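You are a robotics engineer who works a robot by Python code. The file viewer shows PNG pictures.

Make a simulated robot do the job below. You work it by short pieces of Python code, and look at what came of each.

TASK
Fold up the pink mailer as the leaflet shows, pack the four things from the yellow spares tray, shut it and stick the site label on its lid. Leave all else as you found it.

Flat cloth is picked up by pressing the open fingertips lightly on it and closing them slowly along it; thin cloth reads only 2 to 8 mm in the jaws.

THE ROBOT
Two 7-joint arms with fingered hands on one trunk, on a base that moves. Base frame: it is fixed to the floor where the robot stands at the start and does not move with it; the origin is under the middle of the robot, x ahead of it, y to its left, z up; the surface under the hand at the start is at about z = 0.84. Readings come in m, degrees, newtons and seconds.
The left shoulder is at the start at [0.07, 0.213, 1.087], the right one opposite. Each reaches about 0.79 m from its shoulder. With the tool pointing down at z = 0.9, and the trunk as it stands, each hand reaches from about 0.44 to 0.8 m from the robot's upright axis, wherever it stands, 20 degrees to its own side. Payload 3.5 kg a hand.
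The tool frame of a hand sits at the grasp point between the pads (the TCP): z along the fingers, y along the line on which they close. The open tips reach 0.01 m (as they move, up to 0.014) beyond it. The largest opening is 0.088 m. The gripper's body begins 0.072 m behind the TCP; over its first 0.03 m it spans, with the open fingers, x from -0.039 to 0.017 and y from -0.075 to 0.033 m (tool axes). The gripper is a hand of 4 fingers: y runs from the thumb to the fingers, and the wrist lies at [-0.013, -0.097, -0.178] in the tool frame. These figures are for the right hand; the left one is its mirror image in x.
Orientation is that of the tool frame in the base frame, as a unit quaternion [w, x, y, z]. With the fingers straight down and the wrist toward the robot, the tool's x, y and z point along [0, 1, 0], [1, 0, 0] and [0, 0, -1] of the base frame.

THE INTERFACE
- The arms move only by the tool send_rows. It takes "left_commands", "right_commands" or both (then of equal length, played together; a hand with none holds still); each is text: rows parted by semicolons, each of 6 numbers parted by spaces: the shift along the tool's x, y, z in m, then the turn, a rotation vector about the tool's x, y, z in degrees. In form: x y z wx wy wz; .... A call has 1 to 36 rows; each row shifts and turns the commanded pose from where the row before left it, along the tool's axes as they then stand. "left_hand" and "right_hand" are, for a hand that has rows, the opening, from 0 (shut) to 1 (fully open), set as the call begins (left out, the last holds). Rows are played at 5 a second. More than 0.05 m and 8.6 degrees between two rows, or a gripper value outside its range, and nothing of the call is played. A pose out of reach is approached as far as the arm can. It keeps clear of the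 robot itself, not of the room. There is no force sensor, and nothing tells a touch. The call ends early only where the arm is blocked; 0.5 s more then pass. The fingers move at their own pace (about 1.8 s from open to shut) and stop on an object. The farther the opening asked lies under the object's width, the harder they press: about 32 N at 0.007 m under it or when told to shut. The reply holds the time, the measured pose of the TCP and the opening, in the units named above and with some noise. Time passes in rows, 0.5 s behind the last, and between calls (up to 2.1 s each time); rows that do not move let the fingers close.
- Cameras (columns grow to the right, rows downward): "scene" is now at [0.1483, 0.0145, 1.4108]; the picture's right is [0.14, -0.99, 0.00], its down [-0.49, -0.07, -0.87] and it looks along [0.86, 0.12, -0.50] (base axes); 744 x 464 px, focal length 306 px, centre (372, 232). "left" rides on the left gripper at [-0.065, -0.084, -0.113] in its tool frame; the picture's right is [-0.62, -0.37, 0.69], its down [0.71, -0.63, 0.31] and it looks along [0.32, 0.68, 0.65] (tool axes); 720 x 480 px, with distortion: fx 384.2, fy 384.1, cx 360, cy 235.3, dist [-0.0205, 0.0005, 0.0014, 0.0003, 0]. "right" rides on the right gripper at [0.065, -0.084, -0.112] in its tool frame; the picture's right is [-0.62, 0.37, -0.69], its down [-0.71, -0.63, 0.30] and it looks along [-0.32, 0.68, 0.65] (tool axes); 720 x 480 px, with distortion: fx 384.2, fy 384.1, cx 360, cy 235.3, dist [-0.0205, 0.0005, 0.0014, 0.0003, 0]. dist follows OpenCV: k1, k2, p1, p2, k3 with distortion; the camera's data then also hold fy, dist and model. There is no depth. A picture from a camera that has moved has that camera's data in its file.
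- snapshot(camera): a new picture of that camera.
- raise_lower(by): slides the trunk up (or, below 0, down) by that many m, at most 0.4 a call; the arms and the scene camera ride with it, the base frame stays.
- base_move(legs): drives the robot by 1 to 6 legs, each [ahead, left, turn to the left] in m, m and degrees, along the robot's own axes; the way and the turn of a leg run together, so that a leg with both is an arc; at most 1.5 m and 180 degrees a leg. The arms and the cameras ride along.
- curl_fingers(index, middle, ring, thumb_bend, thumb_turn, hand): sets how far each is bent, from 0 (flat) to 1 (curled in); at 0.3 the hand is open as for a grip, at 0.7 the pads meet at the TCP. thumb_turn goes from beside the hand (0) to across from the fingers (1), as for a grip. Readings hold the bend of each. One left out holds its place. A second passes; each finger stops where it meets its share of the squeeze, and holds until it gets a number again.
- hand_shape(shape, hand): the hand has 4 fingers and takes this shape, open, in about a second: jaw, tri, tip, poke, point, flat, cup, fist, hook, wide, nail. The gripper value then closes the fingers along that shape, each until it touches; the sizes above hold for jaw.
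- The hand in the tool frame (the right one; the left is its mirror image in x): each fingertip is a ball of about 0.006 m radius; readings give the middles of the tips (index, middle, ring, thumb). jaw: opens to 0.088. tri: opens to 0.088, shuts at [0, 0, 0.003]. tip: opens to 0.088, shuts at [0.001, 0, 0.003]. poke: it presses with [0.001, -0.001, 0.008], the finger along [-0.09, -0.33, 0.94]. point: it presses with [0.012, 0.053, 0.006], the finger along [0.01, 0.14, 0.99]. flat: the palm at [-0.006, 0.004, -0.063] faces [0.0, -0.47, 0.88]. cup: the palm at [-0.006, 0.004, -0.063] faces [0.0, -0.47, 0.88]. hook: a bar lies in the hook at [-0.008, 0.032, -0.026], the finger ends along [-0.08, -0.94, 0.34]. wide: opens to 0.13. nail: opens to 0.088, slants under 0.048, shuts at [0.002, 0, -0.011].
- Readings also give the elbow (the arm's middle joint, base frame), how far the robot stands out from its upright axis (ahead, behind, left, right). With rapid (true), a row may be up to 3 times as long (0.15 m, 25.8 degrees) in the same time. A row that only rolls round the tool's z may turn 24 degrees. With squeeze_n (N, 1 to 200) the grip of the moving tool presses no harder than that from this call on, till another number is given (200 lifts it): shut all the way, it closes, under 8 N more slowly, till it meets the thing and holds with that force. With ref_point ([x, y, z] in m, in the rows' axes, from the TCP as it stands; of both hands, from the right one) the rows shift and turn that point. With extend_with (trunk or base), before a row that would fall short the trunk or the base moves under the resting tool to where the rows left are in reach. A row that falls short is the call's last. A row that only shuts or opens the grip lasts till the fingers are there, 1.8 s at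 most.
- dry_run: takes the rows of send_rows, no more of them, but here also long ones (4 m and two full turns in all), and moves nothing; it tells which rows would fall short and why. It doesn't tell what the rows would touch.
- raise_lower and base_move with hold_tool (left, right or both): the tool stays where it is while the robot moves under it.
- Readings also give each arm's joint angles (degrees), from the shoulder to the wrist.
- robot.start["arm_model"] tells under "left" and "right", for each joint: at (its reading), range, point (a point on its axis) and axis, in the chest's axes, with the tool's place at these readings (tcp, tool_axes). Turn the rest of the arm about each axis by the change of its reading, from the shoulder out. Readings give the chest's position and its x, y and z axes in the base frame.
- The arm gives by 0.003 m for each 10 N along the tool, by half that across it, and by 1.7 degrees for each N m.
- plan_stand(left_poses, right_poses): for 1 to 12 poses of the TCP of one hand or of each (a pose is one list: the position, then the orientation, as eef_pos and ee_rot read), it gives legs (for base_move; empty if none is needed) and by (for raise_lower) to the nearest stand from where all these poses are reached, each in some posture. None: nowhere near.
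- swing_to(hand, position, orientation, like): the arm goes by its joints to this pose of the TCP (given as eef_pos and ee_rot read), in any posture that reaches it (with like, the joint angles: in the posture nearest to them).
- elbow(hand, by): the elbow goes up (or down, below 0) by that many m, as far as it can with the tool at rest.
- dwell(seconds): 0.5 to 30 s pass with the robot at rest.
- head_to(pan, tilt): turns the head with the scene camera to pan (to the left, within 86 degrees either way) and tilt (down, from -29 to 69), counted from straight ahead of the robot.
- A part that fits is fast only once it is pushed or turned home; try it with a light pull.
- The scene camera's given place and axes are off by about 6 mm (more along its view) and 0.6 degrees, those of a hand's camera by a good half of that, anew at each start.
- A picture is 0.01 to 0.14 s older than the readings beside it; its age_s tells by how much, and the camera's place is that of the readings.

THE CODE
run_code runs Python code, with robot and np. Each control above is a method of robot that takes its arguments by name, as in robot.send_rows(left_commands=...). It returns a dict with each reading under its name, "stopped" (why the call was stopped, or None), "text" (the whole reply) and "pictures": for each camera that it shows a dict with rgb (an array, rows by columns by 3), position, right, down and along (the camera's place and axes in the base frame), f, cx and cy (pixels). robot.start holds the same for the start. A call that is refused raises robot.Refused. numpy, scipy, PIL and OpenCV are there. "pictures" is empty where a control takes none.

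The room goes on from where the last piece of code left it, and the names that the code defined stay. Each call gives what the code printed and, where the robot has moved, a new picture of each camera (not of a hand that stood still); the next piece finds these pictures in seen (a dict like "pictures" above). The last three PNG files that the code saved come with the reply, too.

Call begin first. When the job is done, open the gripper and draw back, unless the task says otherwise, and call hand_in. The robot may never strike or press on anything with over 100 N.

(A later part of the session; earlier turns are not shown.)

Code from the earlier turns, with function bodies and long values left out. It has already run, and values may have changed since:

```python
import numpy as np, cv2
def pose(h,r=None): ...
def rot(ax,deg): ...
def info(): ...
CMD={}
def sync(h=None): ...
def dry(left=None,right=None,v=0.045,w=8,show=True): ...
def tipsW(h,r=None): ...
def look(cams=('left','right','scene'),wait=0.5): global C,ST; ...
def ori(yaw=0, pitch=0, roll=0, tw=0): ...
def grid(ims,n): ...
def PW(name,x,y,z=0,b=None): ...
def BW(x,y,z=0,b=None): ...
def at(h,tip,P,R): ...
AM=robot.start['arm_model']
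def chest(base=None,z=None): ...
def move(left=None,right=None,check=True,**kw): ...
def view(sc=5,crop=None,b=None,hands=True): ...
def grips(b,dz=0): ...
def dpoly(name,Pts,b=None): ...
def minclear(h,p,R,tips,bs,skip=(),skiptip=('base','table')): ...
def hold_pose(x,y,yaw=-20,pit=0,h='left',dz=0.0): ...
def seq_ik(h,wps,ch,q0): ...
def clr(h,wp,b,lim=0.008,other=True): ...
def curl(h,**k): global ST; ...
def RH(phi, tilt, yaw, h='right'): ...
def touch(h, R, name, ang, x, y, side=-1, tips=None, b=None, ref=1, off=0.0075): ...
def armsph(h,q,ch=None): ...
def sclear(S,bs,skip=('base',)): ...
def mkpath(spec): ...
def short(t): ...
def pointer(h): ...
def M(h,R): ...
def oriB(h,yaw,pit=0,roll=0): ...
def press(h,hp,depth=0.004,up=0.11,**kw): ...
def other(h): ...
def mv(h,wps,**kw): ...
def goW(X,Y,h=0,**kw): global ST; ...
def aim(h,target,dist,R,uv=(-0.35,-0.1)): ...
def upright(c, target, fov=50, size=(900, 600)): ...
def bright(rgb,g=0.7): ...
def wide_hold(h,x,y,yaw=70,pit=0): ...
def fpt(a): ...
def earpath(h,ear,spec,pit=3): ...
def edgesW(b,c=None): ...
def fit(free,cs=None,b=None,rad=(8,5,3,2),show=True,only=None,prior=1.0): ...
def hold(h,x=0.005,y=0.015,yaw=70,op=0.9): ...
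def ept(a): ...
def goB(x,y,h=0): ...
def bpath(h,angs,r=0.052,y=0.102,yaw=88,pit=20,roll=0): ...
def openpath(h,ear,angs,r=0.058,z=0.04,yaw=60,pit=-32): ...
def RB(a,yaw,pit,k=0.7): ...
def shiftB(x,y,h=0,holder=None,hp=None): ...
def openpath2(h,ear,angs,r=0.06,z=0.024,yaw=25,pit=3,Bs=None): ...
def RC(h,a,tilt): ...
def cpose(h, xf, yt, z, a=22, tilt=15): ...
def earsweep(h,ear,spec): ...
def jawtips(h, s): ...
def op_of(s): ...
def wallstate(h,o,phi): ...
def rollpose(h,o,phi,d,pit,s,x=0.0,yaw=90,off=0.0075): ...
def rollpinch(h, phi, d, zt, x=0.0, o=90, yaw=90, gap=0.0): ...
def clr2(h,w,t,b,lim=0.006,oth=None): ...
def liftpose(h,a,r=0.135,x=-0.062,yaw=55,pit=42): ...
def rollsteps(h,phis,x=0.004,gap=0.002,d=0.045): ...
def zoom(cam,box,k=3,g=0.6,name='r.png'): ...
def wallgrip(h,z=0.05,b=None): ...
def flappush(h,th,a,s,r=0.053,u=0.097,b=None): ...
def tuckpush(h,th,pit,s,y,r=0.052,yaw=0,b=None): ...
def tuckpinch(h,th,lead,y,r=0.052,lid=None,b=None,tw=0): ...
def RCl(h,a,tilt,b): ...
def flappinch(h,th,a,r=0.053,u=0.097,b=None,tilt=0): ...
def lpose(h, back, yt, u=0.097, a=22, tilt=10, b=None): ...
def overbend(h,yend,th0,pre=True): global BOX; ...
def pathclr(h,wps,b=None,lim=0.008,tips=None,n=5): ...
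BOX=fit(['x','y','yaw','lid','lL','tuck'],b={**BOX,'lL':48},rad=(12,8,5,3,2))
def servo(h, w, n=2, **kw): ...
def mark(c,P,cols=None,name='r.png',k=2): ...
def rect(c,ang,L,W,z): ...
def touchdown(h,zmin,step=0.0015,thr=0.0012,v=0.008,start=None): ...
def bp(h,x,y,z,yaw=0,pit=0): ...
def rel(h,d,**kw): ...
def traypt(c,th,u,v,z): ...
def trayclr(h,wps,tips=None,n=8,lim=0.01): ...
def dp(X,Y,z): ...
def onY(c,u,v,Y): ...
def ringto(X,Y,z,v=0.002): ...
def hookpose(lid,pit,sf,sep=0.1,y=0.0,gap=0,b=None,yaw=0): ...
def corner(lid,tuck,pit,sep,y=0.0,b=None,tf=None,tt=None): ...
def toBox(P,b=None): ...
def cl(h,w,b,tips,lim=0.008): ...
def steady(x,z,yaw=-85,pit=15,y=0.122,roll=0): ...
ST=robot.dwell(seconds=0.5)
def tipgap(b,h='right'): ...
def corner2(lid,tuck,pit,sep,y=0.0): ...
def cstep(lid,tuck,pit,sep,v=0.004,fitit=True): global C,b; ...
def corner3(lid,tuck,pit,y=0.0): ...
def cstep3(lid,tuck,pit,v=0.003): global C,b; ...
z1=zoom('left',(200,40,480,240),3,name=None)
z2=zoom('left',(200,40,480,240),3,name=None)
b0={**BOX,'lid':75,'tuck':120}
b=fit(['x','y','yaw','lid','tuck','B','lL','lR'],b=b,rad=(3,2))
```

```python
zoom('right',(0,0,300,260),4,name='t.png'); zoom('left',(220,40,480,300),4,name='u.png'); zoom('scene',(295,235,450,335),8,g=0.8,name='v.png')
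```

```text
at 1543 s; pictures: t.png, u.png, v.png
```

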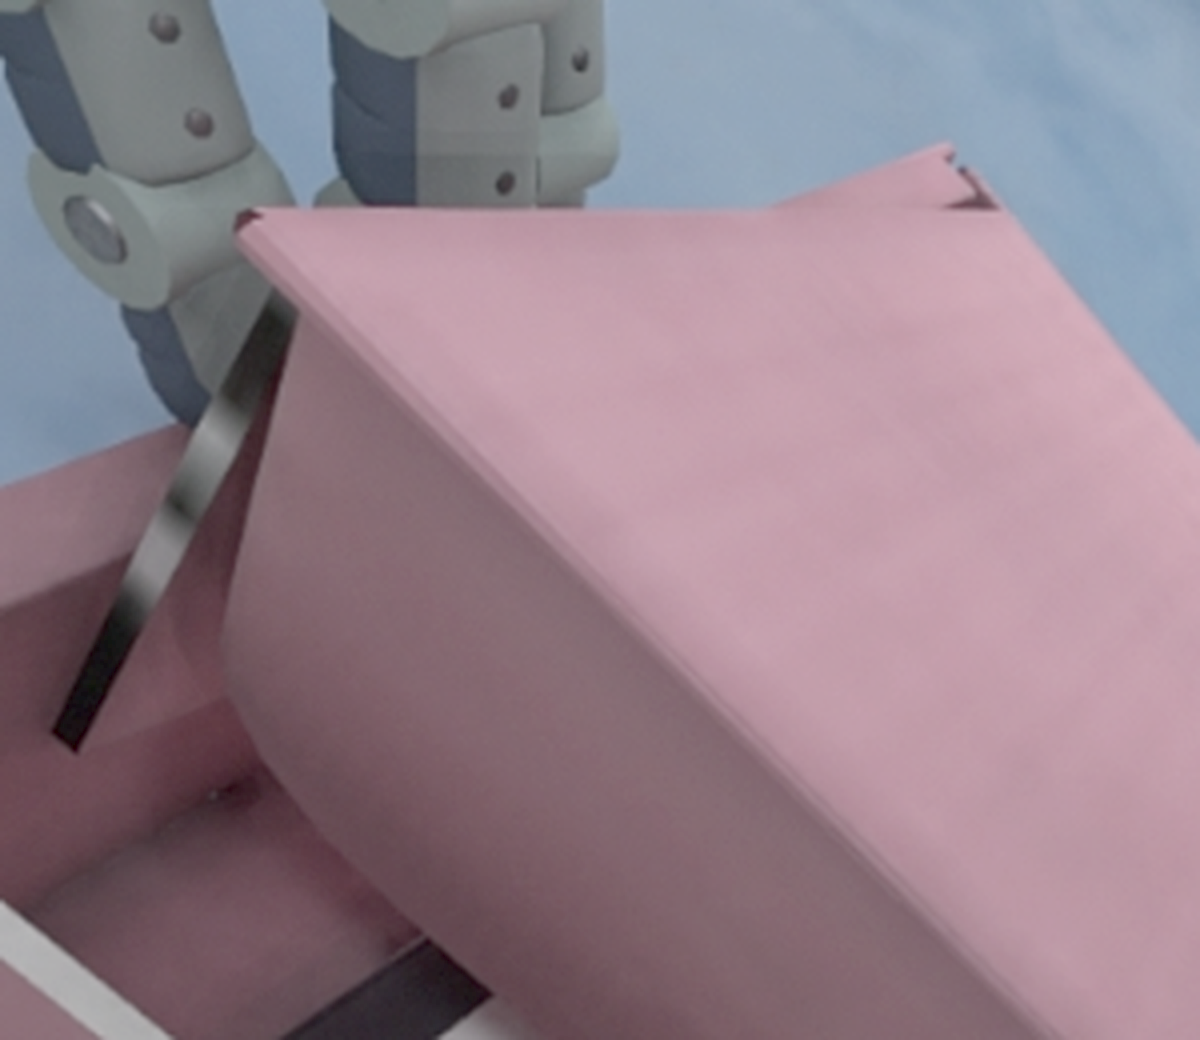

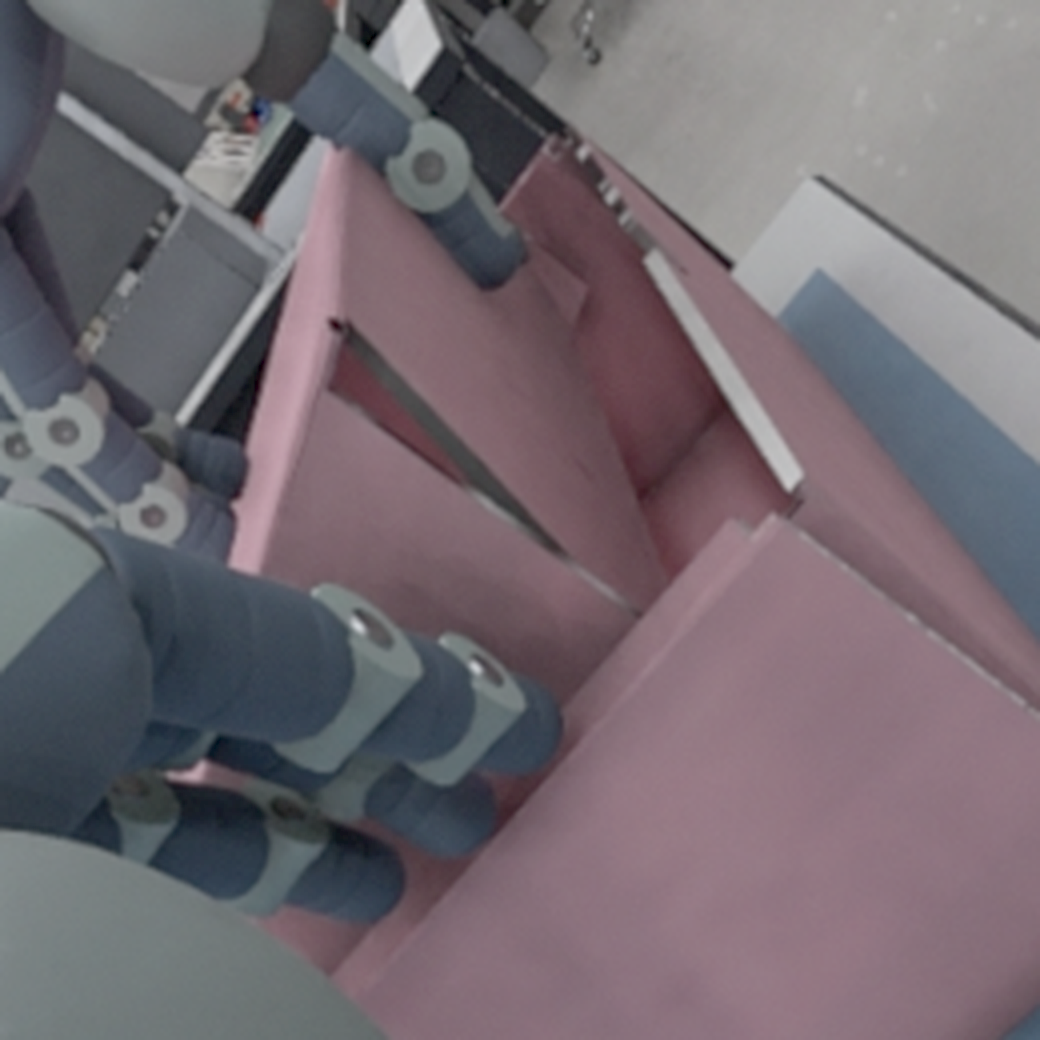

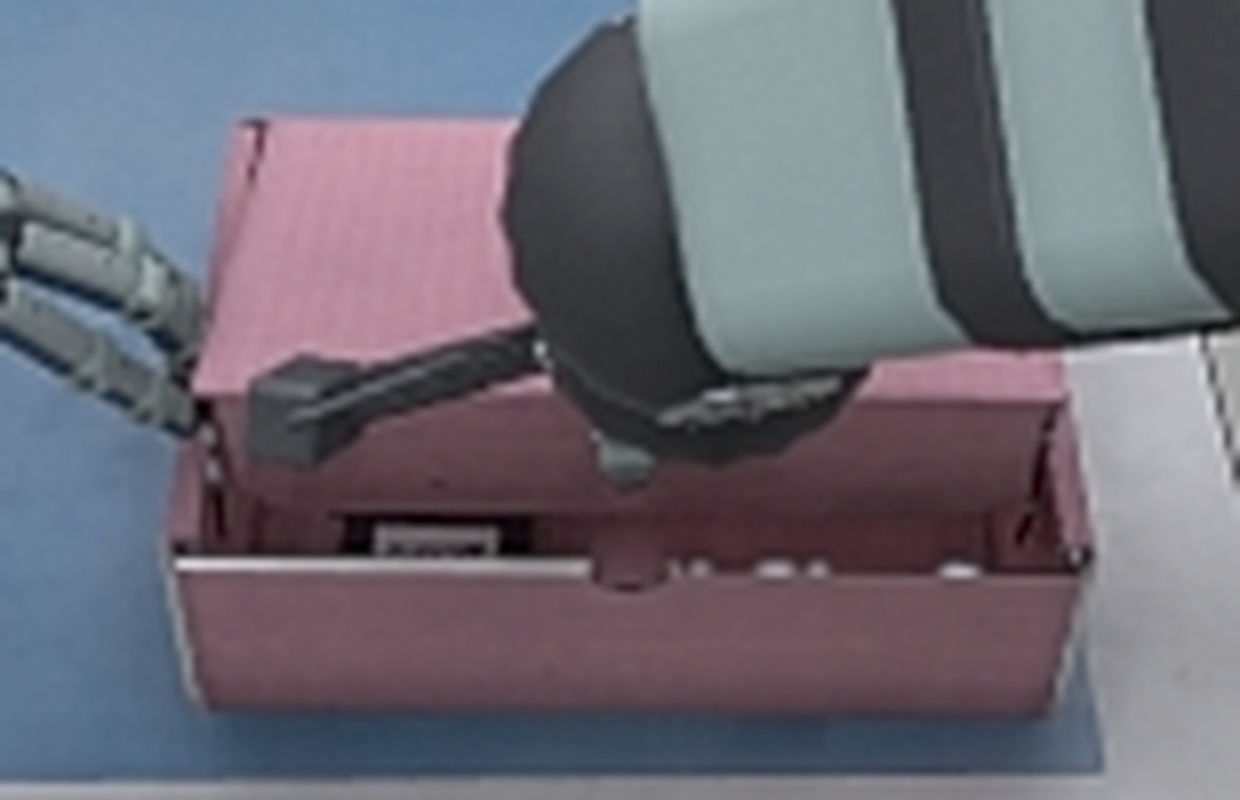

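```python
info(); print(ST['right_bend'])
rel('right',[-0.002,0,0.005],v=0.003,check=False)
curl('right',thumb_bend=0.22)
print((pose('right')[0]-CMD['right'][0]).round(4))
C=look()
b=fit(['x','y','yaw','lid','tuck','B'],b={**BOX,'lid':73,'tuck':98}); tipgap(b); view(b=b)
zoom('left',(220,40,480,300),4,name='u.png')
```

```text
t 1542.7 base [-0.488  -0.0882 -0.1   ] chest z 1.1703 stopped None
left [0.0747 0.0707 0.9129] x [1.   0.03 0.  ] y [ 0.02 -0.95  0.32] z [ 0.01 -0.32 -0.95] open 0.0834 jaw J [100.1, 37.0, 45.0, 67.9, -3.3, -55.7, -103.7] elb [-0.17  0.29  1.19]
right [ 0.0785 -0.1006  0.9475] x [ 0.01  1.   -0.  ] y [ 0.99 -0.01  0.12] z [ 0.12 -0.   -0.99] open 0.0687 jaw J [126.4, -7.1, 38.6, 96.8, 40.6, 12.9, 12.0] elb [-0.17 -0.25  1.32]
[0.38, 0.36, 0.42, 0.41, 0.99]
left at [0.0745 0.0703 0.9143] err mm [ 0.1 -1.1  2.4] deg [-0.3 -0.1 -0. ] open 0.0829
right at [ 0.0756 -0.0987  0.9534] err mm [1.1 0.9 7.1] deg [-0.1 -2.   0.1] open 0.0576
[[0.0046, 0.0422, 0.004], [-0.0103, 0.0434, 0.003], [-0.0231, 0.037, -0.0009], [-0.0032, -0.0433, 0.0014]] [0.38, 0.37, 0.43, 0.35, 1.0]
[ 0.0012 -0.0001  0.0016]
fit {'x': 0.1091, 'y': -0.0987, 'yaw': -0.0, 'lid': 76.8, 'tuck': 109.4, 'B': 85.7} n [238, 198, 274] med 0.98
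lid along [-0.076  -0.0766 -0.0691] gap [-6.  -4.6 -3.5]
tuck along [0.026] gap [5.9]
at 1546 s; pictures: scene, s.png, h.png, u.png
```

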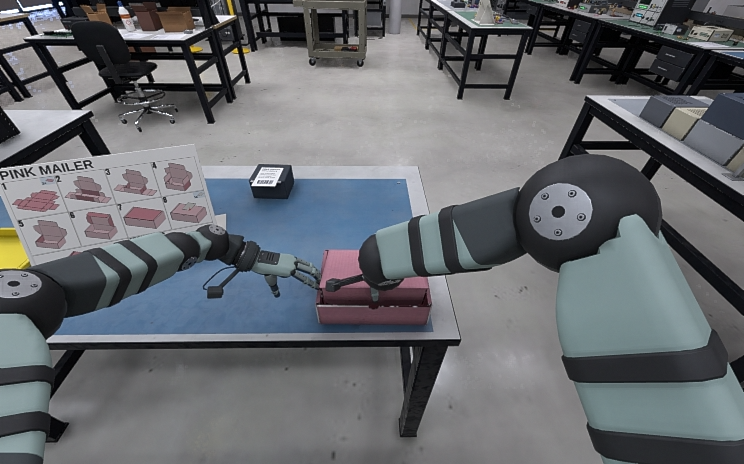

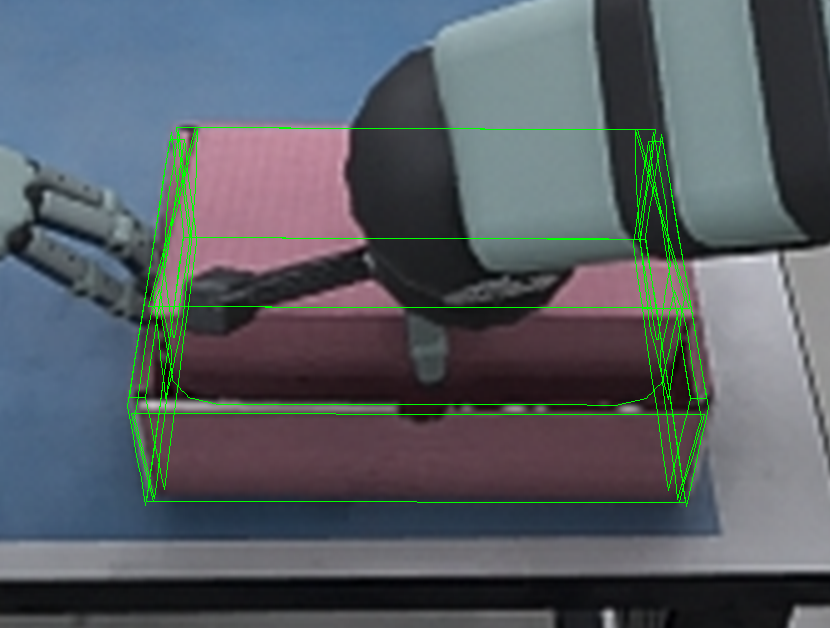

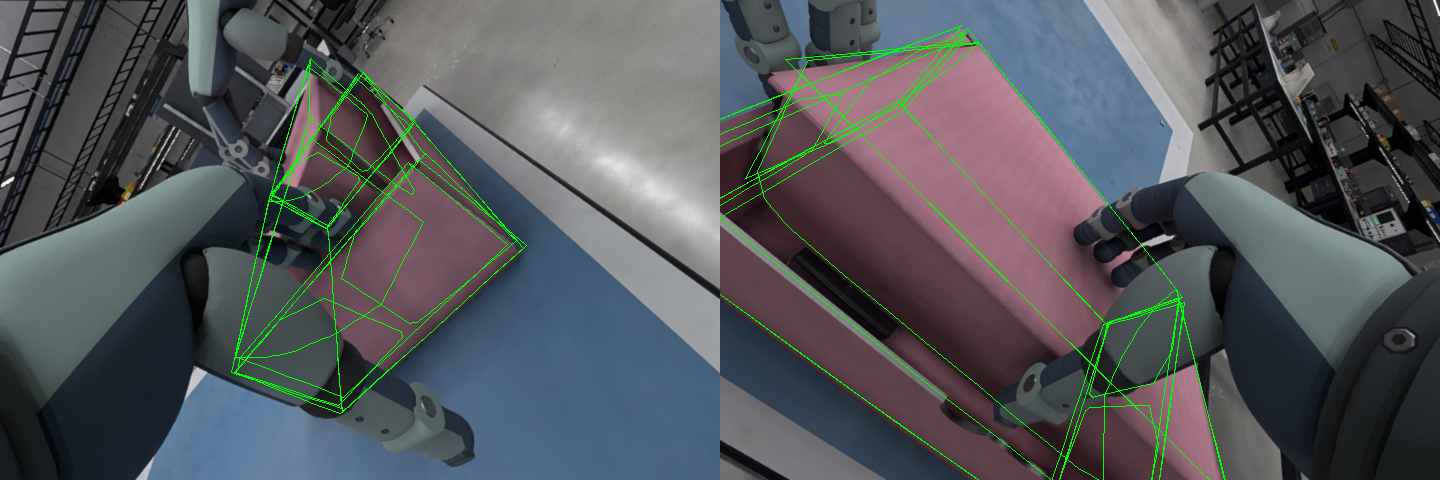

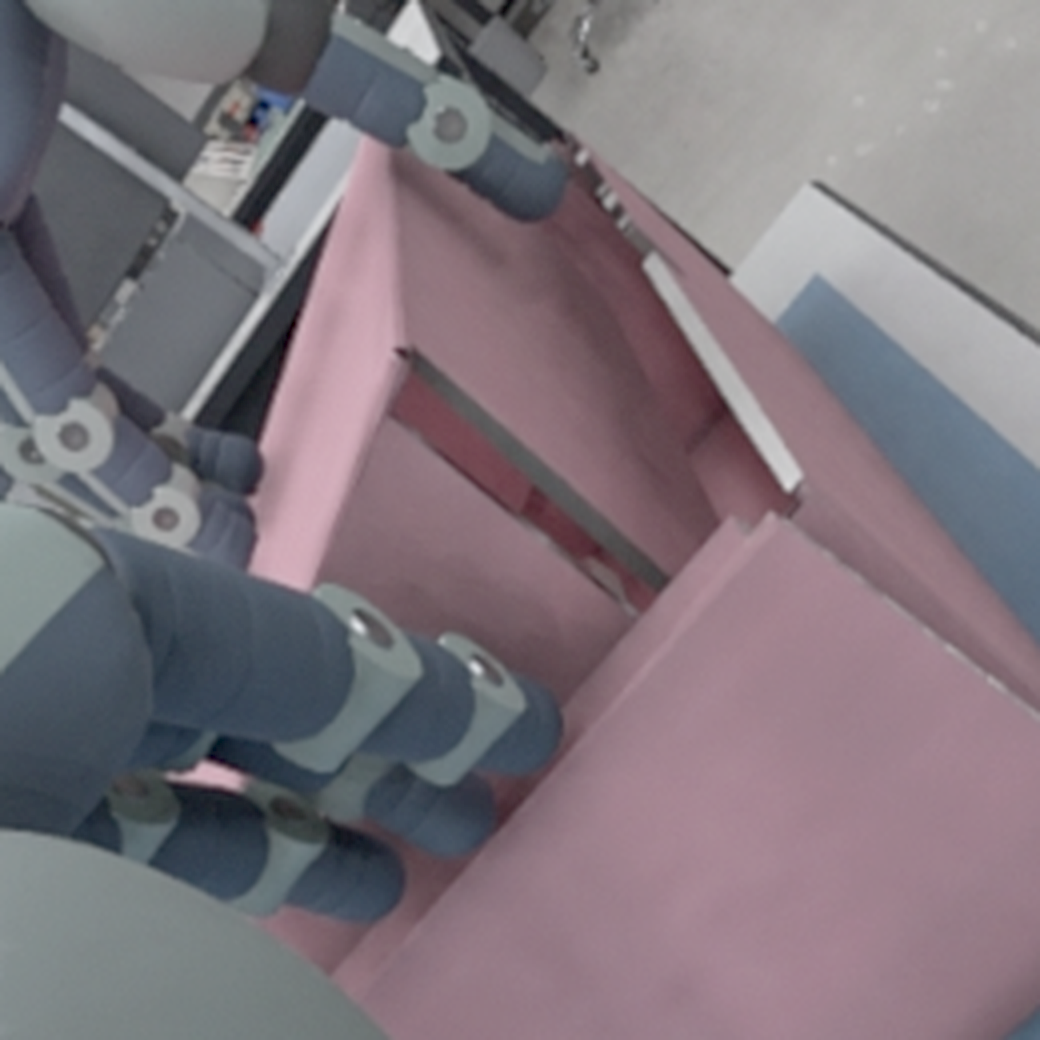

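```python
curl('right',thumb_bend=0.15,index=0.3,middle=0.3,ring=0.3)
p,R=CMD['right']
wr=[(p+[-0.004,0,0.02],R),(p+[-0.002,0,0.06],R),(p+[0.0,0,0.10],R),(p+[-0.02,0,0.15],R)]
mv('right',wr,v=0.008)
mv('right',[bp('right',-0.13,-0.17,0.22,25,10)],v=0.025,quiet=True)
C=look()
for l0 in (40,50,60): b=fit(['x','y','yaw','lid','tuck'],b={**BOX,'lid':l0,'tuck':105,'B':86.5})
view(b=b)
```

```text
[[0.0047, 0.0493, 0.0024], [-0.01, 0.0488, 0.0036], [-0.0235, 0.0508, 0.0003], [-0.0046, -0.0583, -0.0028]] [0.31, 0.31, 0.3, 0.15, 0.99]
left at [0.0745 0.0702 0.9127] err mm [ 0.1 -1.2  0.8] deg [-0.6 -0.1 -0.1] open 0.0875
right at [ 0.0554 -0.1001  1.0956] err mm [ 0.9 -0.5 -0.7] deg [-0.1  0.   0.1] open 0.094
fit {'x': 0.11, 'y': -0.1011, 'yaw': -0.7, 'lid': 35.3, 'tuck': 104.8} n [267, 335, 317] med 0.72
fit {'x': 0.1096, 'y': -0.1013, 'yaw': -0.4, 'lid': 47.5, 'tuck': 105.2} n [262, 314, 288] med 0.80
fit {'x': 0.1097, 'y': -0.1013, 'yaw': -0.5, 'lid': 62.1, 'tuck': 111.4} n [349, 475, 454] med 0.62
at 1556 s; pictures: scene, right, left, s.png, h.png
```

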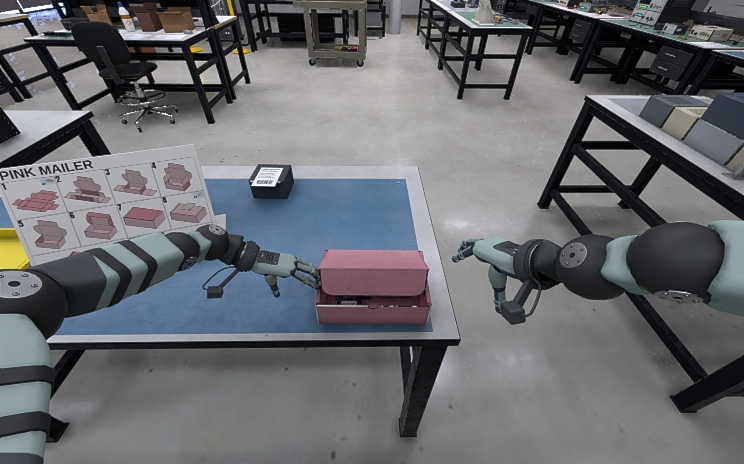

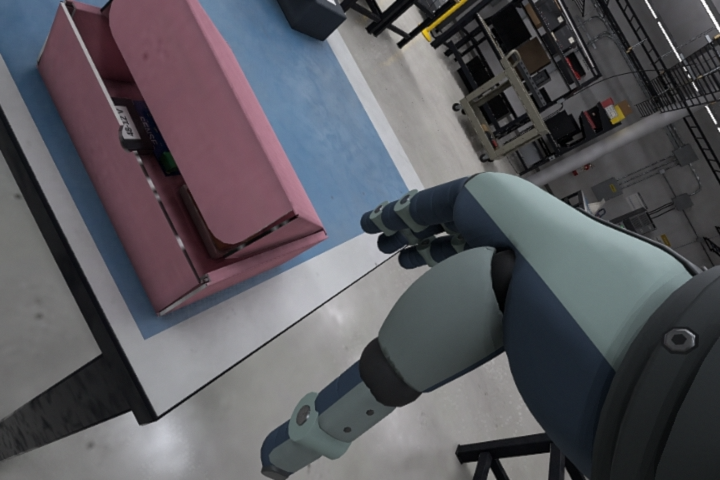

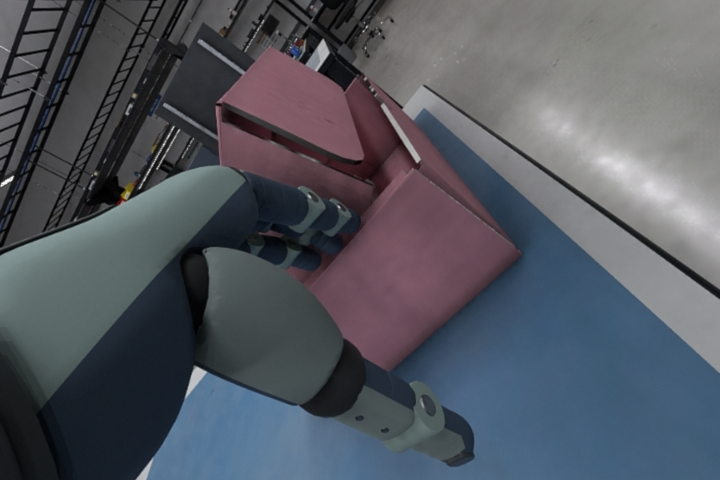

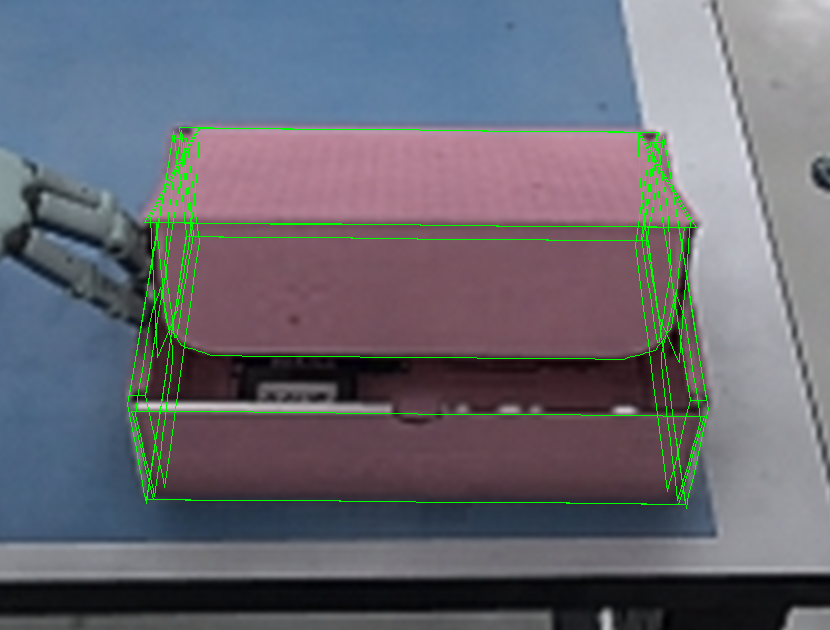

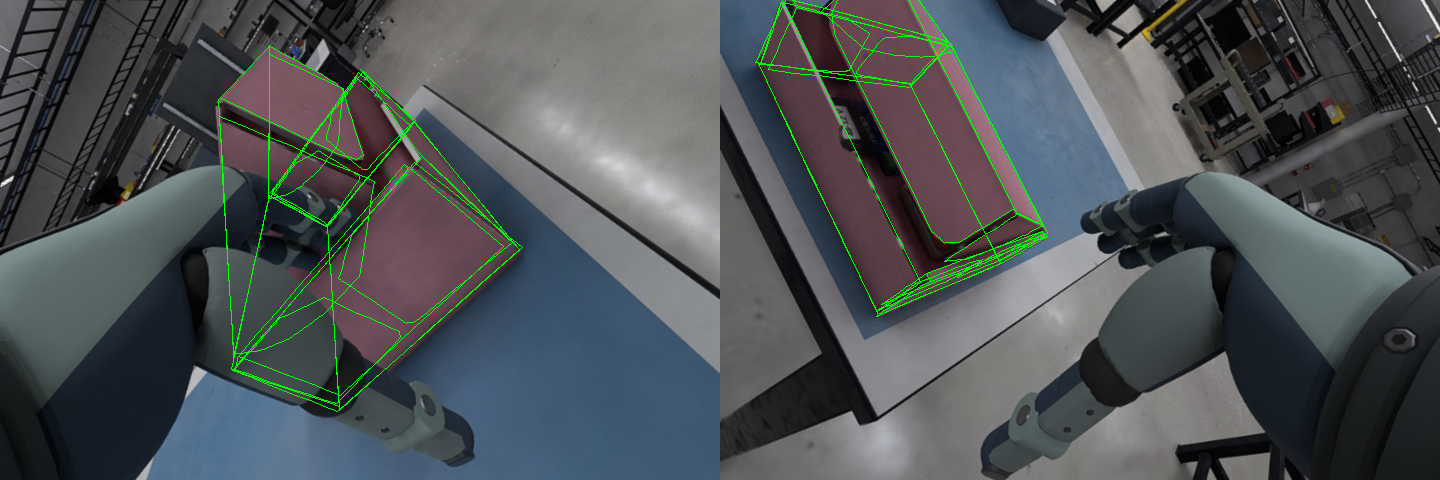

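```python
b=fit(['x','y','yaw','lid','tuck','B'],b=b,rad=(3,2)); BOX.update({k:b[k] for k in ['x','y','yaw','lid','tuck','B']})
print('tip',toBox(PW('tuck',0.3845,0,0)).round(4),'corner',toBox(PW('lid',0.312,0,0)).round(4))
move(right=[CMD['right']],rh=0.97,hold=5,check=False,quiet=True); move(right=[CMD['right']],rh=1,hold=3,check=False,quiet=True); print(ST['right_fingertips'])
def thumbat(x,z,pit,y=0.0): return at('right',(0,-0.05,0.001),BW(x,y,z),oriB('right',0,pit))
def edgepose(lid,tuck,lead=0,d=0.008,r=0.0355,y=0.0):
    bb={**BOX,'lid':lid,'tuck':tuck}; R=oriB('right',0,bb['B']+lid+tuck-180+lead)
    return at('right',(0,0,0.003-d),PW('tuck',0.312+r,y,0,bb),R),bb
wr=[bp('right',-0.16,-0.02,0.19,0,40),thumbat(-0.105,0.11,55),thumbat(-0.08,0.092,55),thumbat(-0.056,0.0745,55),thumbat(-0.054,0.085,60)]
for w in wr: print(toBox(w[0]).round(3),cl('right',w,BOX,jawtips('right',0.1),0.008))
we=[edgepose(*a)[0] for a in [(52,111,-5),(50,111,0),(50,70,0),(50,25,0)]]
for a in [(52,111,-5),(50,111,0),(50,70,0),(50,25,0)]:
    w,bb=edgepose(*a); print(a,toBox(w[0]).round(3),cl('right',w,bb,jawtips('right',0.088),0.008))
print(dry(right=wr+we,show=False)['text'][:400]); print(pathclr('right',wr[:2],lim=0.015))
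```

```text
fit {'x': 0.1097, 'y': -0.1014, 'yaw': -0.4, 'lid': 60.6, 'tuck': 112.6, 'B': 87.8} n [347, 474, 456] med 0.63
tip [-0.0623  0.      0.0878] corner [-0.051  -0.      0.1594]
[[0.0056, 0.0493, 0.0023], [-0.0101, 0.0503, 0.004], [-0.0226, 0.0506, -0.0003], [-0.0011, -0.0502, 0.0012]]
[-0.16 -0.02  0.19] {}
[-0.077  0.     0.152] {}
[-0.052  0.     0.134] {'thumb/F': 6}
[-0.028  0.     0.116] {'thumb/F': 8, 'f0/lid': 6, 'f0/tuck': 6, 'thumb/tuck': -2}
[-0.03   0.     0.129] {'thumb/tuck': -8}
(52, 111, -5) [-0.044 -0.     0.143] {'f0/lid': 2, 'f1/lid': 3, 'f2/lid': 2, 'f0/tuck': 2, 'f1/tuck': 3, 'f2/tuck': 2, 'thumb/tuck': 0}
(50, 111, 0) [-0.042 -0.     0.147] {'f0/lid': 1, 'f1/lid': 3, 'f2/lid': 3, 'f0/tuck': 1, 'f1/tuck': 3, 'f2/tuck': 3, 'thumb/tuck': 0}
(50, 70, 0) [-0.063 -0.     0.161] {'f0/lid': -2, 'f1/lid': -2, 'f2/lid': -1, 'f0/tuck': 1, 'f1/tuck': 3, 'f2/tuck': 3, 'thumb/tuck': 0}
(50, 25, 0) [-0.069 -0.     0.188] {'f0/lid': -4, 'f1/lid': -4, 'f2/lid': -6, 'f0/tuck': 1, 'f1/tuck': 3, 'f2/tuck': 3, 'thumb/tuck': 0}
right hand would fall short: row 3, 4, 5 (row 3: joint 4 at its end (1 is at the shoulder); short by 0.021 m and 5.0 degrees; another posture of the arm reaches the last pose; with extend_with the robot looks for a place from which the rows are in reach)
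right fingertips at the last pose, as now bent (base frame): [[0.613, 0.475, 1.016], [0.598, 0.477, 1.014], [0.585, 0.478, 1.018], [0.62, 0.57, 1
{}
at 1559 s; pictures: scene, right
```

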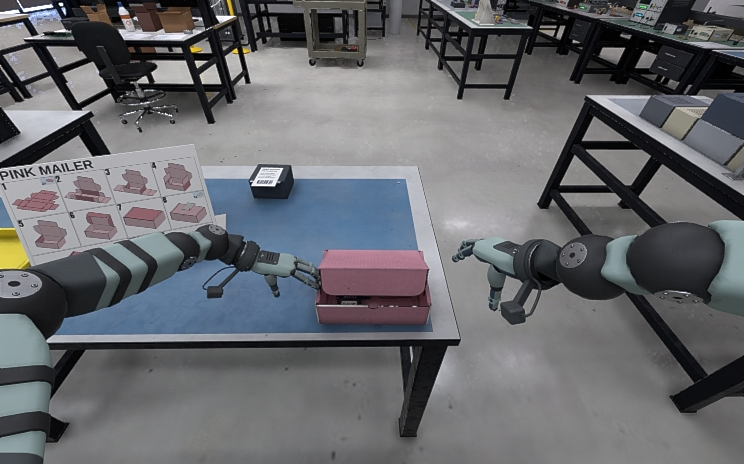

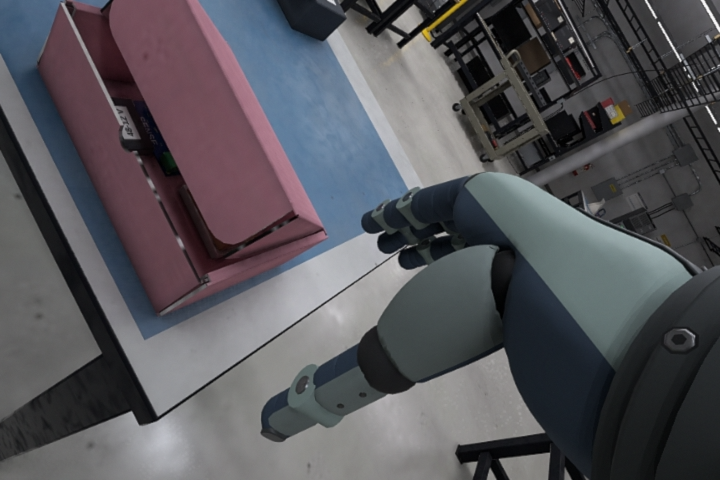

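```python
def tipthumb(lid,tuck,pit,d=0.009,push=0.0,y=0.0):
    # thumb shaft under the tuck's edge, ball centre d beyond the edge
    bb={**BOX,'lid':lid,'tuck':tuck}; R=oriB('right',0,pit); E=PW('tuck',0.3845,y,0,bb)
    return at('right',(0,-0.05+0.0075-push,0.001-d),E,R),bb
def lidstop(lid,yaw=-45,pit=5,sf=0.035,y=0.075,gap=0):
    bb={**BOX,'lid':lid}; return at('left',(-0.002,0.049,0.003),PW('lid',0.312-sf,y,-0.0075-gap,bb),rot('z',BOX['yaw'])@ori(yaw,pit)),bb
for a in [(60.6,112,55),(52,112,68),(45,112,80),(45,90,80),(45,60,75),(45,25,65)]:
    w,bb=tipthumb(*a); print(a,toBox(w[0]).round(3),cl('right',w,bb,jawtips('right',0.1),0.008))
for yaw,pit in [(-45,5),(-60,0),(-75,0),(-90,10)]:
    w,bb=lidstop(45,yaw,pit); print(yaw,pit,toBox(w[0]).round(3),cl('left',w,bb,jawtips('left',0.1),0.008),[toBox(w[0]+w[1]@t).round(3) for t in jawtips('left',0.1)])
```

```text
(60.6, 112, 55) [-0.032  0.     0.118] {'thumb/F': 6, 'thumb/tuck': -2}
(52, 112, 68) [-0.037  0.     0.146] {'thumb/tuck': -2}
(45, 112, 80) [-0.04   0.     0.167] {'thumb/tuck': -2}
(45, 90, 80) [-0.062  0.     0.183] {'thumb/tuck': -2}
(45, 60, 75) [-0.076  0.     0.215] {'thumb/tuck': -2}
(45, 25, 65) [-0.066  0.     0.255] {'thumb/tuck': -2}
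-45 5 [-0.031  0.108  0.17 ] {'f0/lid': 3, 'f1/lid': -4, 'f2/lid': -4, 'f2/tuck': 8} [array([0.001, 0.069, 0.172]), array([0.011, 0.079, 0.172]), array([0.02 , 0.089, 0.175]), array([-0.066,  0.143,  0.165])]
-60 0 [-0.021  0.116  0.174] {'f0/lid': 3, 'f1/lid': -6, 'f2/lid': -5, 'f2/tuck': 7} [array([-0.   ,  0.071,  0.172]), array([0.012, 0.078, 0.172]), array([0.024, 0.085, 0.175]), array([-0.046,  0.16 ,  0.173])]
-75 0 [-0.01   0.122  0.174] {'f0/lid': 3, 'f1/lid': -7, 'f2/lid': -6, 'f2/tuck': 5} [array([-0.001,  0.072,  0.172]), array([0.012, 0.076, 0.172]), array([0.026, 0.079, 0.175]), array([-0.022,  0.17 ,  0.173])]
-90 10 [0.003 0.124 0.166] {'f0/lid': 3, 'f1/lid': -7, 'f2/lid': -6, 'f2/tuck': 4} [array([-0.002,  0.074,  0.172]), array([0.012, 0.074, 0.172]), array([0.026, 0.075, 0.175]), array([0.003, 0.173, 0.156])]
at 1559 s; pictures: none, as the robot has not moved
```

```python
def lidstop(lid,yaw=-45,pit=5,sf=0.03,y=0.075,gap=0):
    bb={**BOX,'lid':lid}; return at('left',(0.005,0.049,0.002),PW('lid',0.312-sf,y,-0.0075-gap,bb),rot('z',BOX['yaw'])@ori(yaw,pit)),bb
seqR=[bp('right',-0.14,-0.02,0.18,0,40),thumbat(-0.105,0.11,55)]+[tipthumb(*a)[0] for a in [(60.6,112,55),(52,112,68),(45,112,80),(45,90,80),(45,60,72),(45,25,60)]]
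q0R=np.array(ST['right_joint angles']); q0L=np.array([140,45,42,110,25,-22,-75.])
print(np.array(AM['right']['range']))
for X in (-0.53,-0.57,-0.60):
  for Y in (-0.09,0.0):
    for z in (1.05,1.17):
        ch=chest((X,Y,0),z); r=seq_ik('right',seqR,ch,q0R); l=[seq_ik('left',[lidstop(45,yw,5)[0]],ch,q0L)[0] for yw in (-30,-45,-60)]
        print(X,Y,z,[e for q,e in r],'J4',[q[3] for q,e in r],'J6',[q[5] for q,e in r][4],'L',[(e,q[3]) for q,e in l])
```

```text
[[ -66.  170.]
 [ -23.  147.]
 [-147.  147.]
 [   2.  144.]
 [ -84.   84.]
 [-115.  115.]
 [-172.  172.]]
-0.53 -0.09 1.05 [np.float64(0.0), np.float64(7.0), np.float64(0.0), np.float64(25.7), np.float64(52.2), np.float64(58.6), np.float64(33.0), np.float64(0.0)] J4 [np.float64(129.0), np.float64(114.0), np.float64(102.0), np.float64(102.0), np.float64(99.0), np.float64(107.0), np.float64(114.0), np.float64(112.0)] J6 68.0 L [(np.float64(0.0), np.float64(86.0)), (np.float64(0.0), np.float64(78.0)), (np.float64(0.0), np.float64(66.0))]
-0.53 -0.09 1.17 [np.float64(10.3), np.float64(32.1), np.float64(10.1), np.float64(0.0), np.float64(0.1), np.float64(10.4), np.float64(0.0), np.float64(0.0)] J4 [np.float64(127.0), np.float64(106.0), np.float64(89.0), np.float64(89.0), np.float64(93.0), np.float64(101.0), np.float64(111.0), np.float64(116.0)] J6 111.0 L [(np.float64(0.0), np.float64(93.0)), (np.float64(0.0), np.float64(86.0)), (np.float64(0.0), np.float64(74.0))]
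-0.53 0.0 1.05 [np.float64(13.7), np.float64(0.0), np.float64(0.0), np.float64(22.4), np.float64(52.3), np.float64(56.9), np.float64(27.8), np.float64(0.0)] J4 [np.float64(135.0), np.float64(126.0), np.float64(114.0), np.float64(112.0), np.float64(110.0), np.float64(117.0), np.float64(124.0), np.float64(124.0)] J6 69.0 L [(np.float64(0.0), np.float64(80.0)), (np.float64(0.0), np.float64(74.0)), (np.float64(0.0), np.float64(63.0))]
-0.53 0.0 1.17 [np.float64(10.2), np.float64(28.3), np.float64(9.8), np.float64(45.1), np.float64(5.3), np.float64(15.2), np.float64(0.0), np.float64(0.0)] J4 [np.float64(135.0), np.float64(116.0), np.float64(100.0), np.float64(98.0), np.float64(103.0), np.float64(111.0), np.float64(120.0), np.float64(125.0)] J6 111.0 L [(np.float64(0.0), np.float64(87.0)), (np.float64(0.0), np.float64(81.0)), (np.float64(0.0), np.float64(71.0))]
-0.57 -0.09 1.05 [np.float64(0.0), np.float64(0.0), np.float64(0.0), np.float64(5.2), np.float64(0.0), np.float64(0.0), np.float64(0.0), np.float64(0.0)] J4 [np.float64(121.0), np.float64(106.0), np.float64(94.0), np.float64(90.0), np.float64(87.0), np.float64(95.0), np.float64(103.0), np.float64(101.0)] J6 103.0 L [(np.float64(0.0), np.float64(73.0)), (np.float64(0.0), np.float64(64.0)), (np.float64(0.0), np.float64(47.0))]
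-0.57 -0.09 1.17 [np.float64(0.0), np.float64(11.5), np.float64(0.0), np.float64(0.0), np.float64(0.0), np.float64(0.0), np.float64(0.0), np.float64(0.0)] J4 [np.float64(119.0), np.float64(95.0), np.float64(81.0), np.float64(75.0), np.float64(70.0), np.float64(86.0), np.float64(98.0), np.float64(102.0)] J6 109.0 L [(np.float64(0.0), np.float64(81.0)), (np.float64(0.0), np.float64(72.0)), (np.float64(0.0), np.float64(57.0))]
-0.57 0.0 1.05 [np.float64(0.0), np.float64(0.0), np.float64(0.0), np.float64(0.0), np.float64(0.0), np.float64(0.0), np.float64(0.0), np.float64(0.0)] J4 [np.float64(131.0), np.float64(116.0), np.float64(106.0), np.float64(104.0), np.float64(101.0), np.float64(108.0), np.float64(116.0), np.float64(114.0)] J6 101.0 L [(np.float64(0.0), np.float64(66.0)), (np.float64(0.0), np.float64(58.0)), (np.float64(0.0), np.float64(42.0))]
-0.57 0.0 1.17 [np.float64(0.0), np.float64(8.8), np.float64(0.0), np.float64(0.0), np.float64(0.0), np.float64(0.0), np.float64(0.0), np.float64(0.0)] J4 [np.float64(128.0), np.float64(106.0), np.float64(92.0), np.float64(89.0), np.float64(85.0), np.float64(98.0), np.float64(110.0), np.float64(114.0)] J6 111.0 L [(np.float64(0.0), np.float64(74.0)), (np.float64(0.0), np.float64(67.0)), (np.float64(0.0), np.float64(53.0))]
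-0.6 -0.09 1.05 [np.float64(0.0), np.float64(0.0), np.float64(0.0), np.float64(0.0), np.float64(0.0), np.float64(0.0), np.float64(0.0), np.float64(0.0)] J4 [np.float64(115.0), np.float64(99.0), np.float64(87.0), np.float64(84.0), np.float64(76.0), np.float64(85.0), np.float64(94.0), np.float64(95.0)] J6 88.0 L [(np.float64(0.0), np.float64(61.0)), (np.float64(0.0), np.float64(50.0)), (np.float64(0.0), np.float64(21.0))]
-0.6 -0.09 1.17 [np.float64(0.0), np.float64(0.0), np.float64(0.0), np.float64(0.0), np.float64(0.0), np.float64(0.0), np.float64(0.0), np.float64(0.0)] J4 [np.float64(112.0), np.float64(88.0), np.float64(75.0), np.float64(70.0), np.float64(63.0), np.float64(73.0), np.float64(86.0), np.float64(94.0)] J6 95.0 L [(np.float64(0.0), np.float64(70.0)), (np.float64(0.0), np.float64(59.0)), (np.float64(0.0), np.float64(39.0))]
-0.6 0.0 1.05 [np.float64(0.0), np.float64(0.0), np.float64(0.0), np.float64(0.0), np.float64(0.0), np.float64(0.0), np.float64(0.0), np.float64(0.0)] J4 [np.float64(124.0), np.float64(111.0), np.float64(99.0), np.float64(99.0), np.float64(96.0), np.float64(103.0), np.float64(110.0), np.float64(108.0)] J6 93.0 L [(np.float64(0.0), np.float64(52.0)), (np.float64(0.0), np.float64(43.0)), (np.float64(3.3), np.float64(12.0))]
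-0.6 0.0 1.17 [np.float64(0.0), np.float64(0.0), np.float64(0.0), np.float64(0.0), np.float64(0.0), np.float64(0.0), np.float64(0.0), np.float64(0.0)] J4 [np.float64(122.0), np.float64(102.0), np.float64(88.0), np.float64(87.0), np.float64(82.0), np.float64(91.0), np.float64(102.0), np.float64(107.0)] J6 100.0 L [(np.float64(0.0), np.float64(62.0)), (np.float64(0.0), np.float64(53.0)), (np.float64(0.0), np.float64(32.0))]
at 1559 s; pictures: none, as the robot has not moved
```

```python
p,R=CMD['left']
mv('left',[(p+[0,0.002,0.008],R),(p+[0,0.03,0.04],R),(p+[-0.02,0.04,0.14],rot('z',BOX['yaw'])@ori(-55,5))],v=0.015,quiet=True)
goW(-0.60,-0.09,0)
ST=robot.raise_lower(by=-0.06); ST=robot.dwell(seconds=0.5); sync(); info()
C=look(); b=fit(['x','y','yaw','lid','tuck']); BOX.update({k:b[k] for k in ['x','y','yaw','lid','tuck']})
seqR=[bp('right',-0.17,-0.06,0.18,0,35),thumbat(-0.105,0.11,55)]+[tipthumb(*a)[0] for a in [(60.6,112,55),(52,112,68),(45,112,80),(45,90,80),(45,60,72),(45,25,60)]]
print(dry(right=seqR,show=False)['text'][:300]); print(pathclr('right',seqR[:2],lim=0.02))
wl=[lidstop(45,-35,5,gap=0.03,y=0.12)[0],lidstop(45,-35,5)[0]]
print(dry(left=wl,show=False)['text'][:300]); print(pathclr('left',wl,lim=0.02))
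```

```text
base None [0.7128, 1.1574, -97.7]
baseW [-0.601  -0.0885  0.    ]
t 1566.1 base [-0.601  -0.0885  0.    ] chest z 1.1118 stopped None
left [-0.0582  0.1087  0.9917] x [0.82 0.57 0.  ] y [ 0.57 -0.82  0.09] z [ 0.05 -0.07 -1.  ] open 0.0875 jaw J [135.4, 47.8, 41.2, 98.0, 26.3, -28.3, -81.1] elb [-0.36  0.33  1.25]
right [-0.1324 -0.2698  1.0048] x [-0.41  0.91  0.  ] y [0.9  0.4  0.17] z [ 0.16  0.07 -0.99] open 0.0859 jaw J [159.0, 46.6, 27.0, 131.9, 27.9, 7.1, -40.0] elb [-0.43 -0.51  1.3 ]
fit {'x': 0.1101, 'y': -0.101, 'yaw': -0.5, 'lid': 60.0, 'tuck': 110.2} n [341, 424, 324] med 0.56
every row is in reach
right fingertips at the last pose, as now bent (base frame): [[0.615, 0.492, 1.138], [0.6, 0.492, 1.138], [0.587, 0.497, 1.14], [0.616, 0.542, 1.053]]
{}
every row is in reach
left fingertips at the last pose, as now bent (base frame): [[0.681, 0.441, 1.02], [0.69, 0.431, 1.019], [0.7, 0.421, 1.022], [0.753, 0.51, 1.012]]
{}
at 1567 s; pictures: scene, right, left
```

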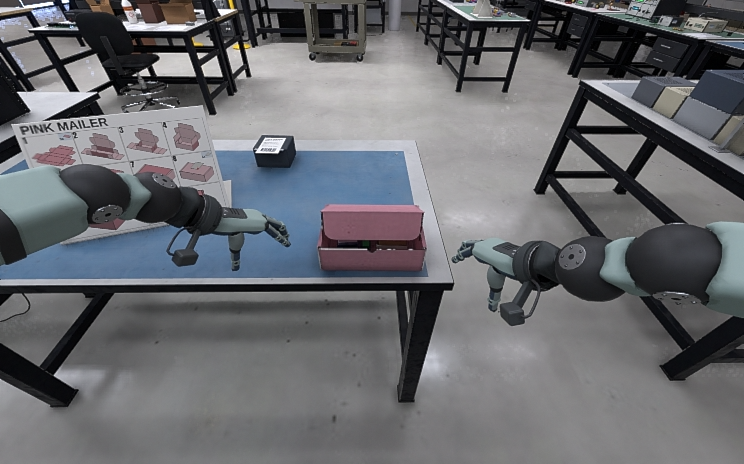

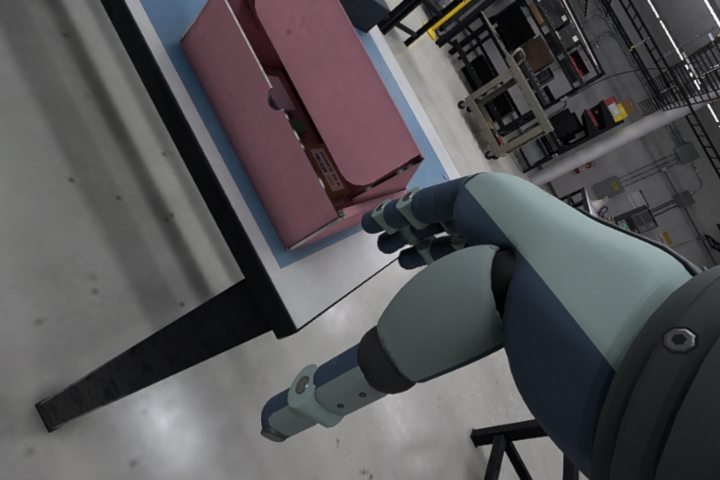

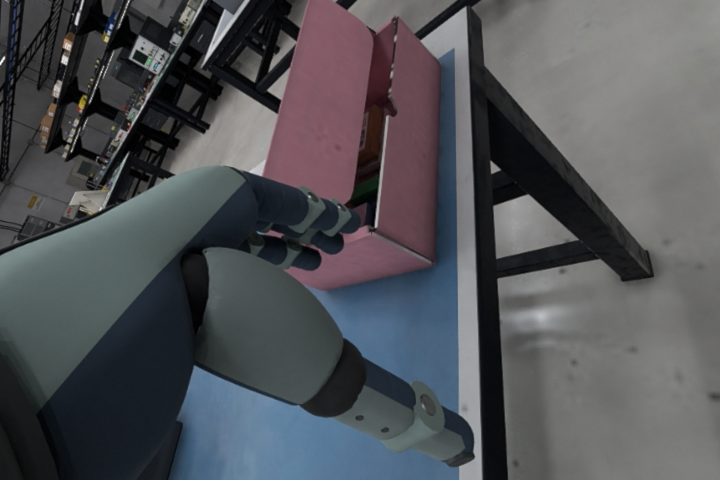

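```python
wl=[steady(-0.045,0.125,yaw=-72,pit=12,y=0.15)]
print(pathclr('left',wl,lim=0.02))
move(left=wl,right=seqR[:1],v=0.025,quiet=True)
mv('right',[thumbat(-0.105,0.11,55)],v=0.02,quiet=True)
servo('right',thumbat(-0.08,0.092,55),v=0.008)
C=look(); b=fit(['x','y','yaw','lid','tuck']); print(toBox(tipsW('right')[3],b),'tip',toBox(PW('tuck',0.3845,0,0,b),b))
view(b=b); zoom('left',(250,20,480,220),5,name='u.png')
```

```text
{}
right err [-1.8  0.5 -1.7]
fit {'x': 0.1109, 'y': -0.099, 'yaw': -1.0, 'lid': 59.8, 'tuck': 111.0} n [371, 95, 136] med 0.59
[-0.0824 -0.0034  0.0897] tip [-0.0642 -0.      0.0901]
at 1574 s; pictures: scene, right, left, s.png, h.png, u.png
```

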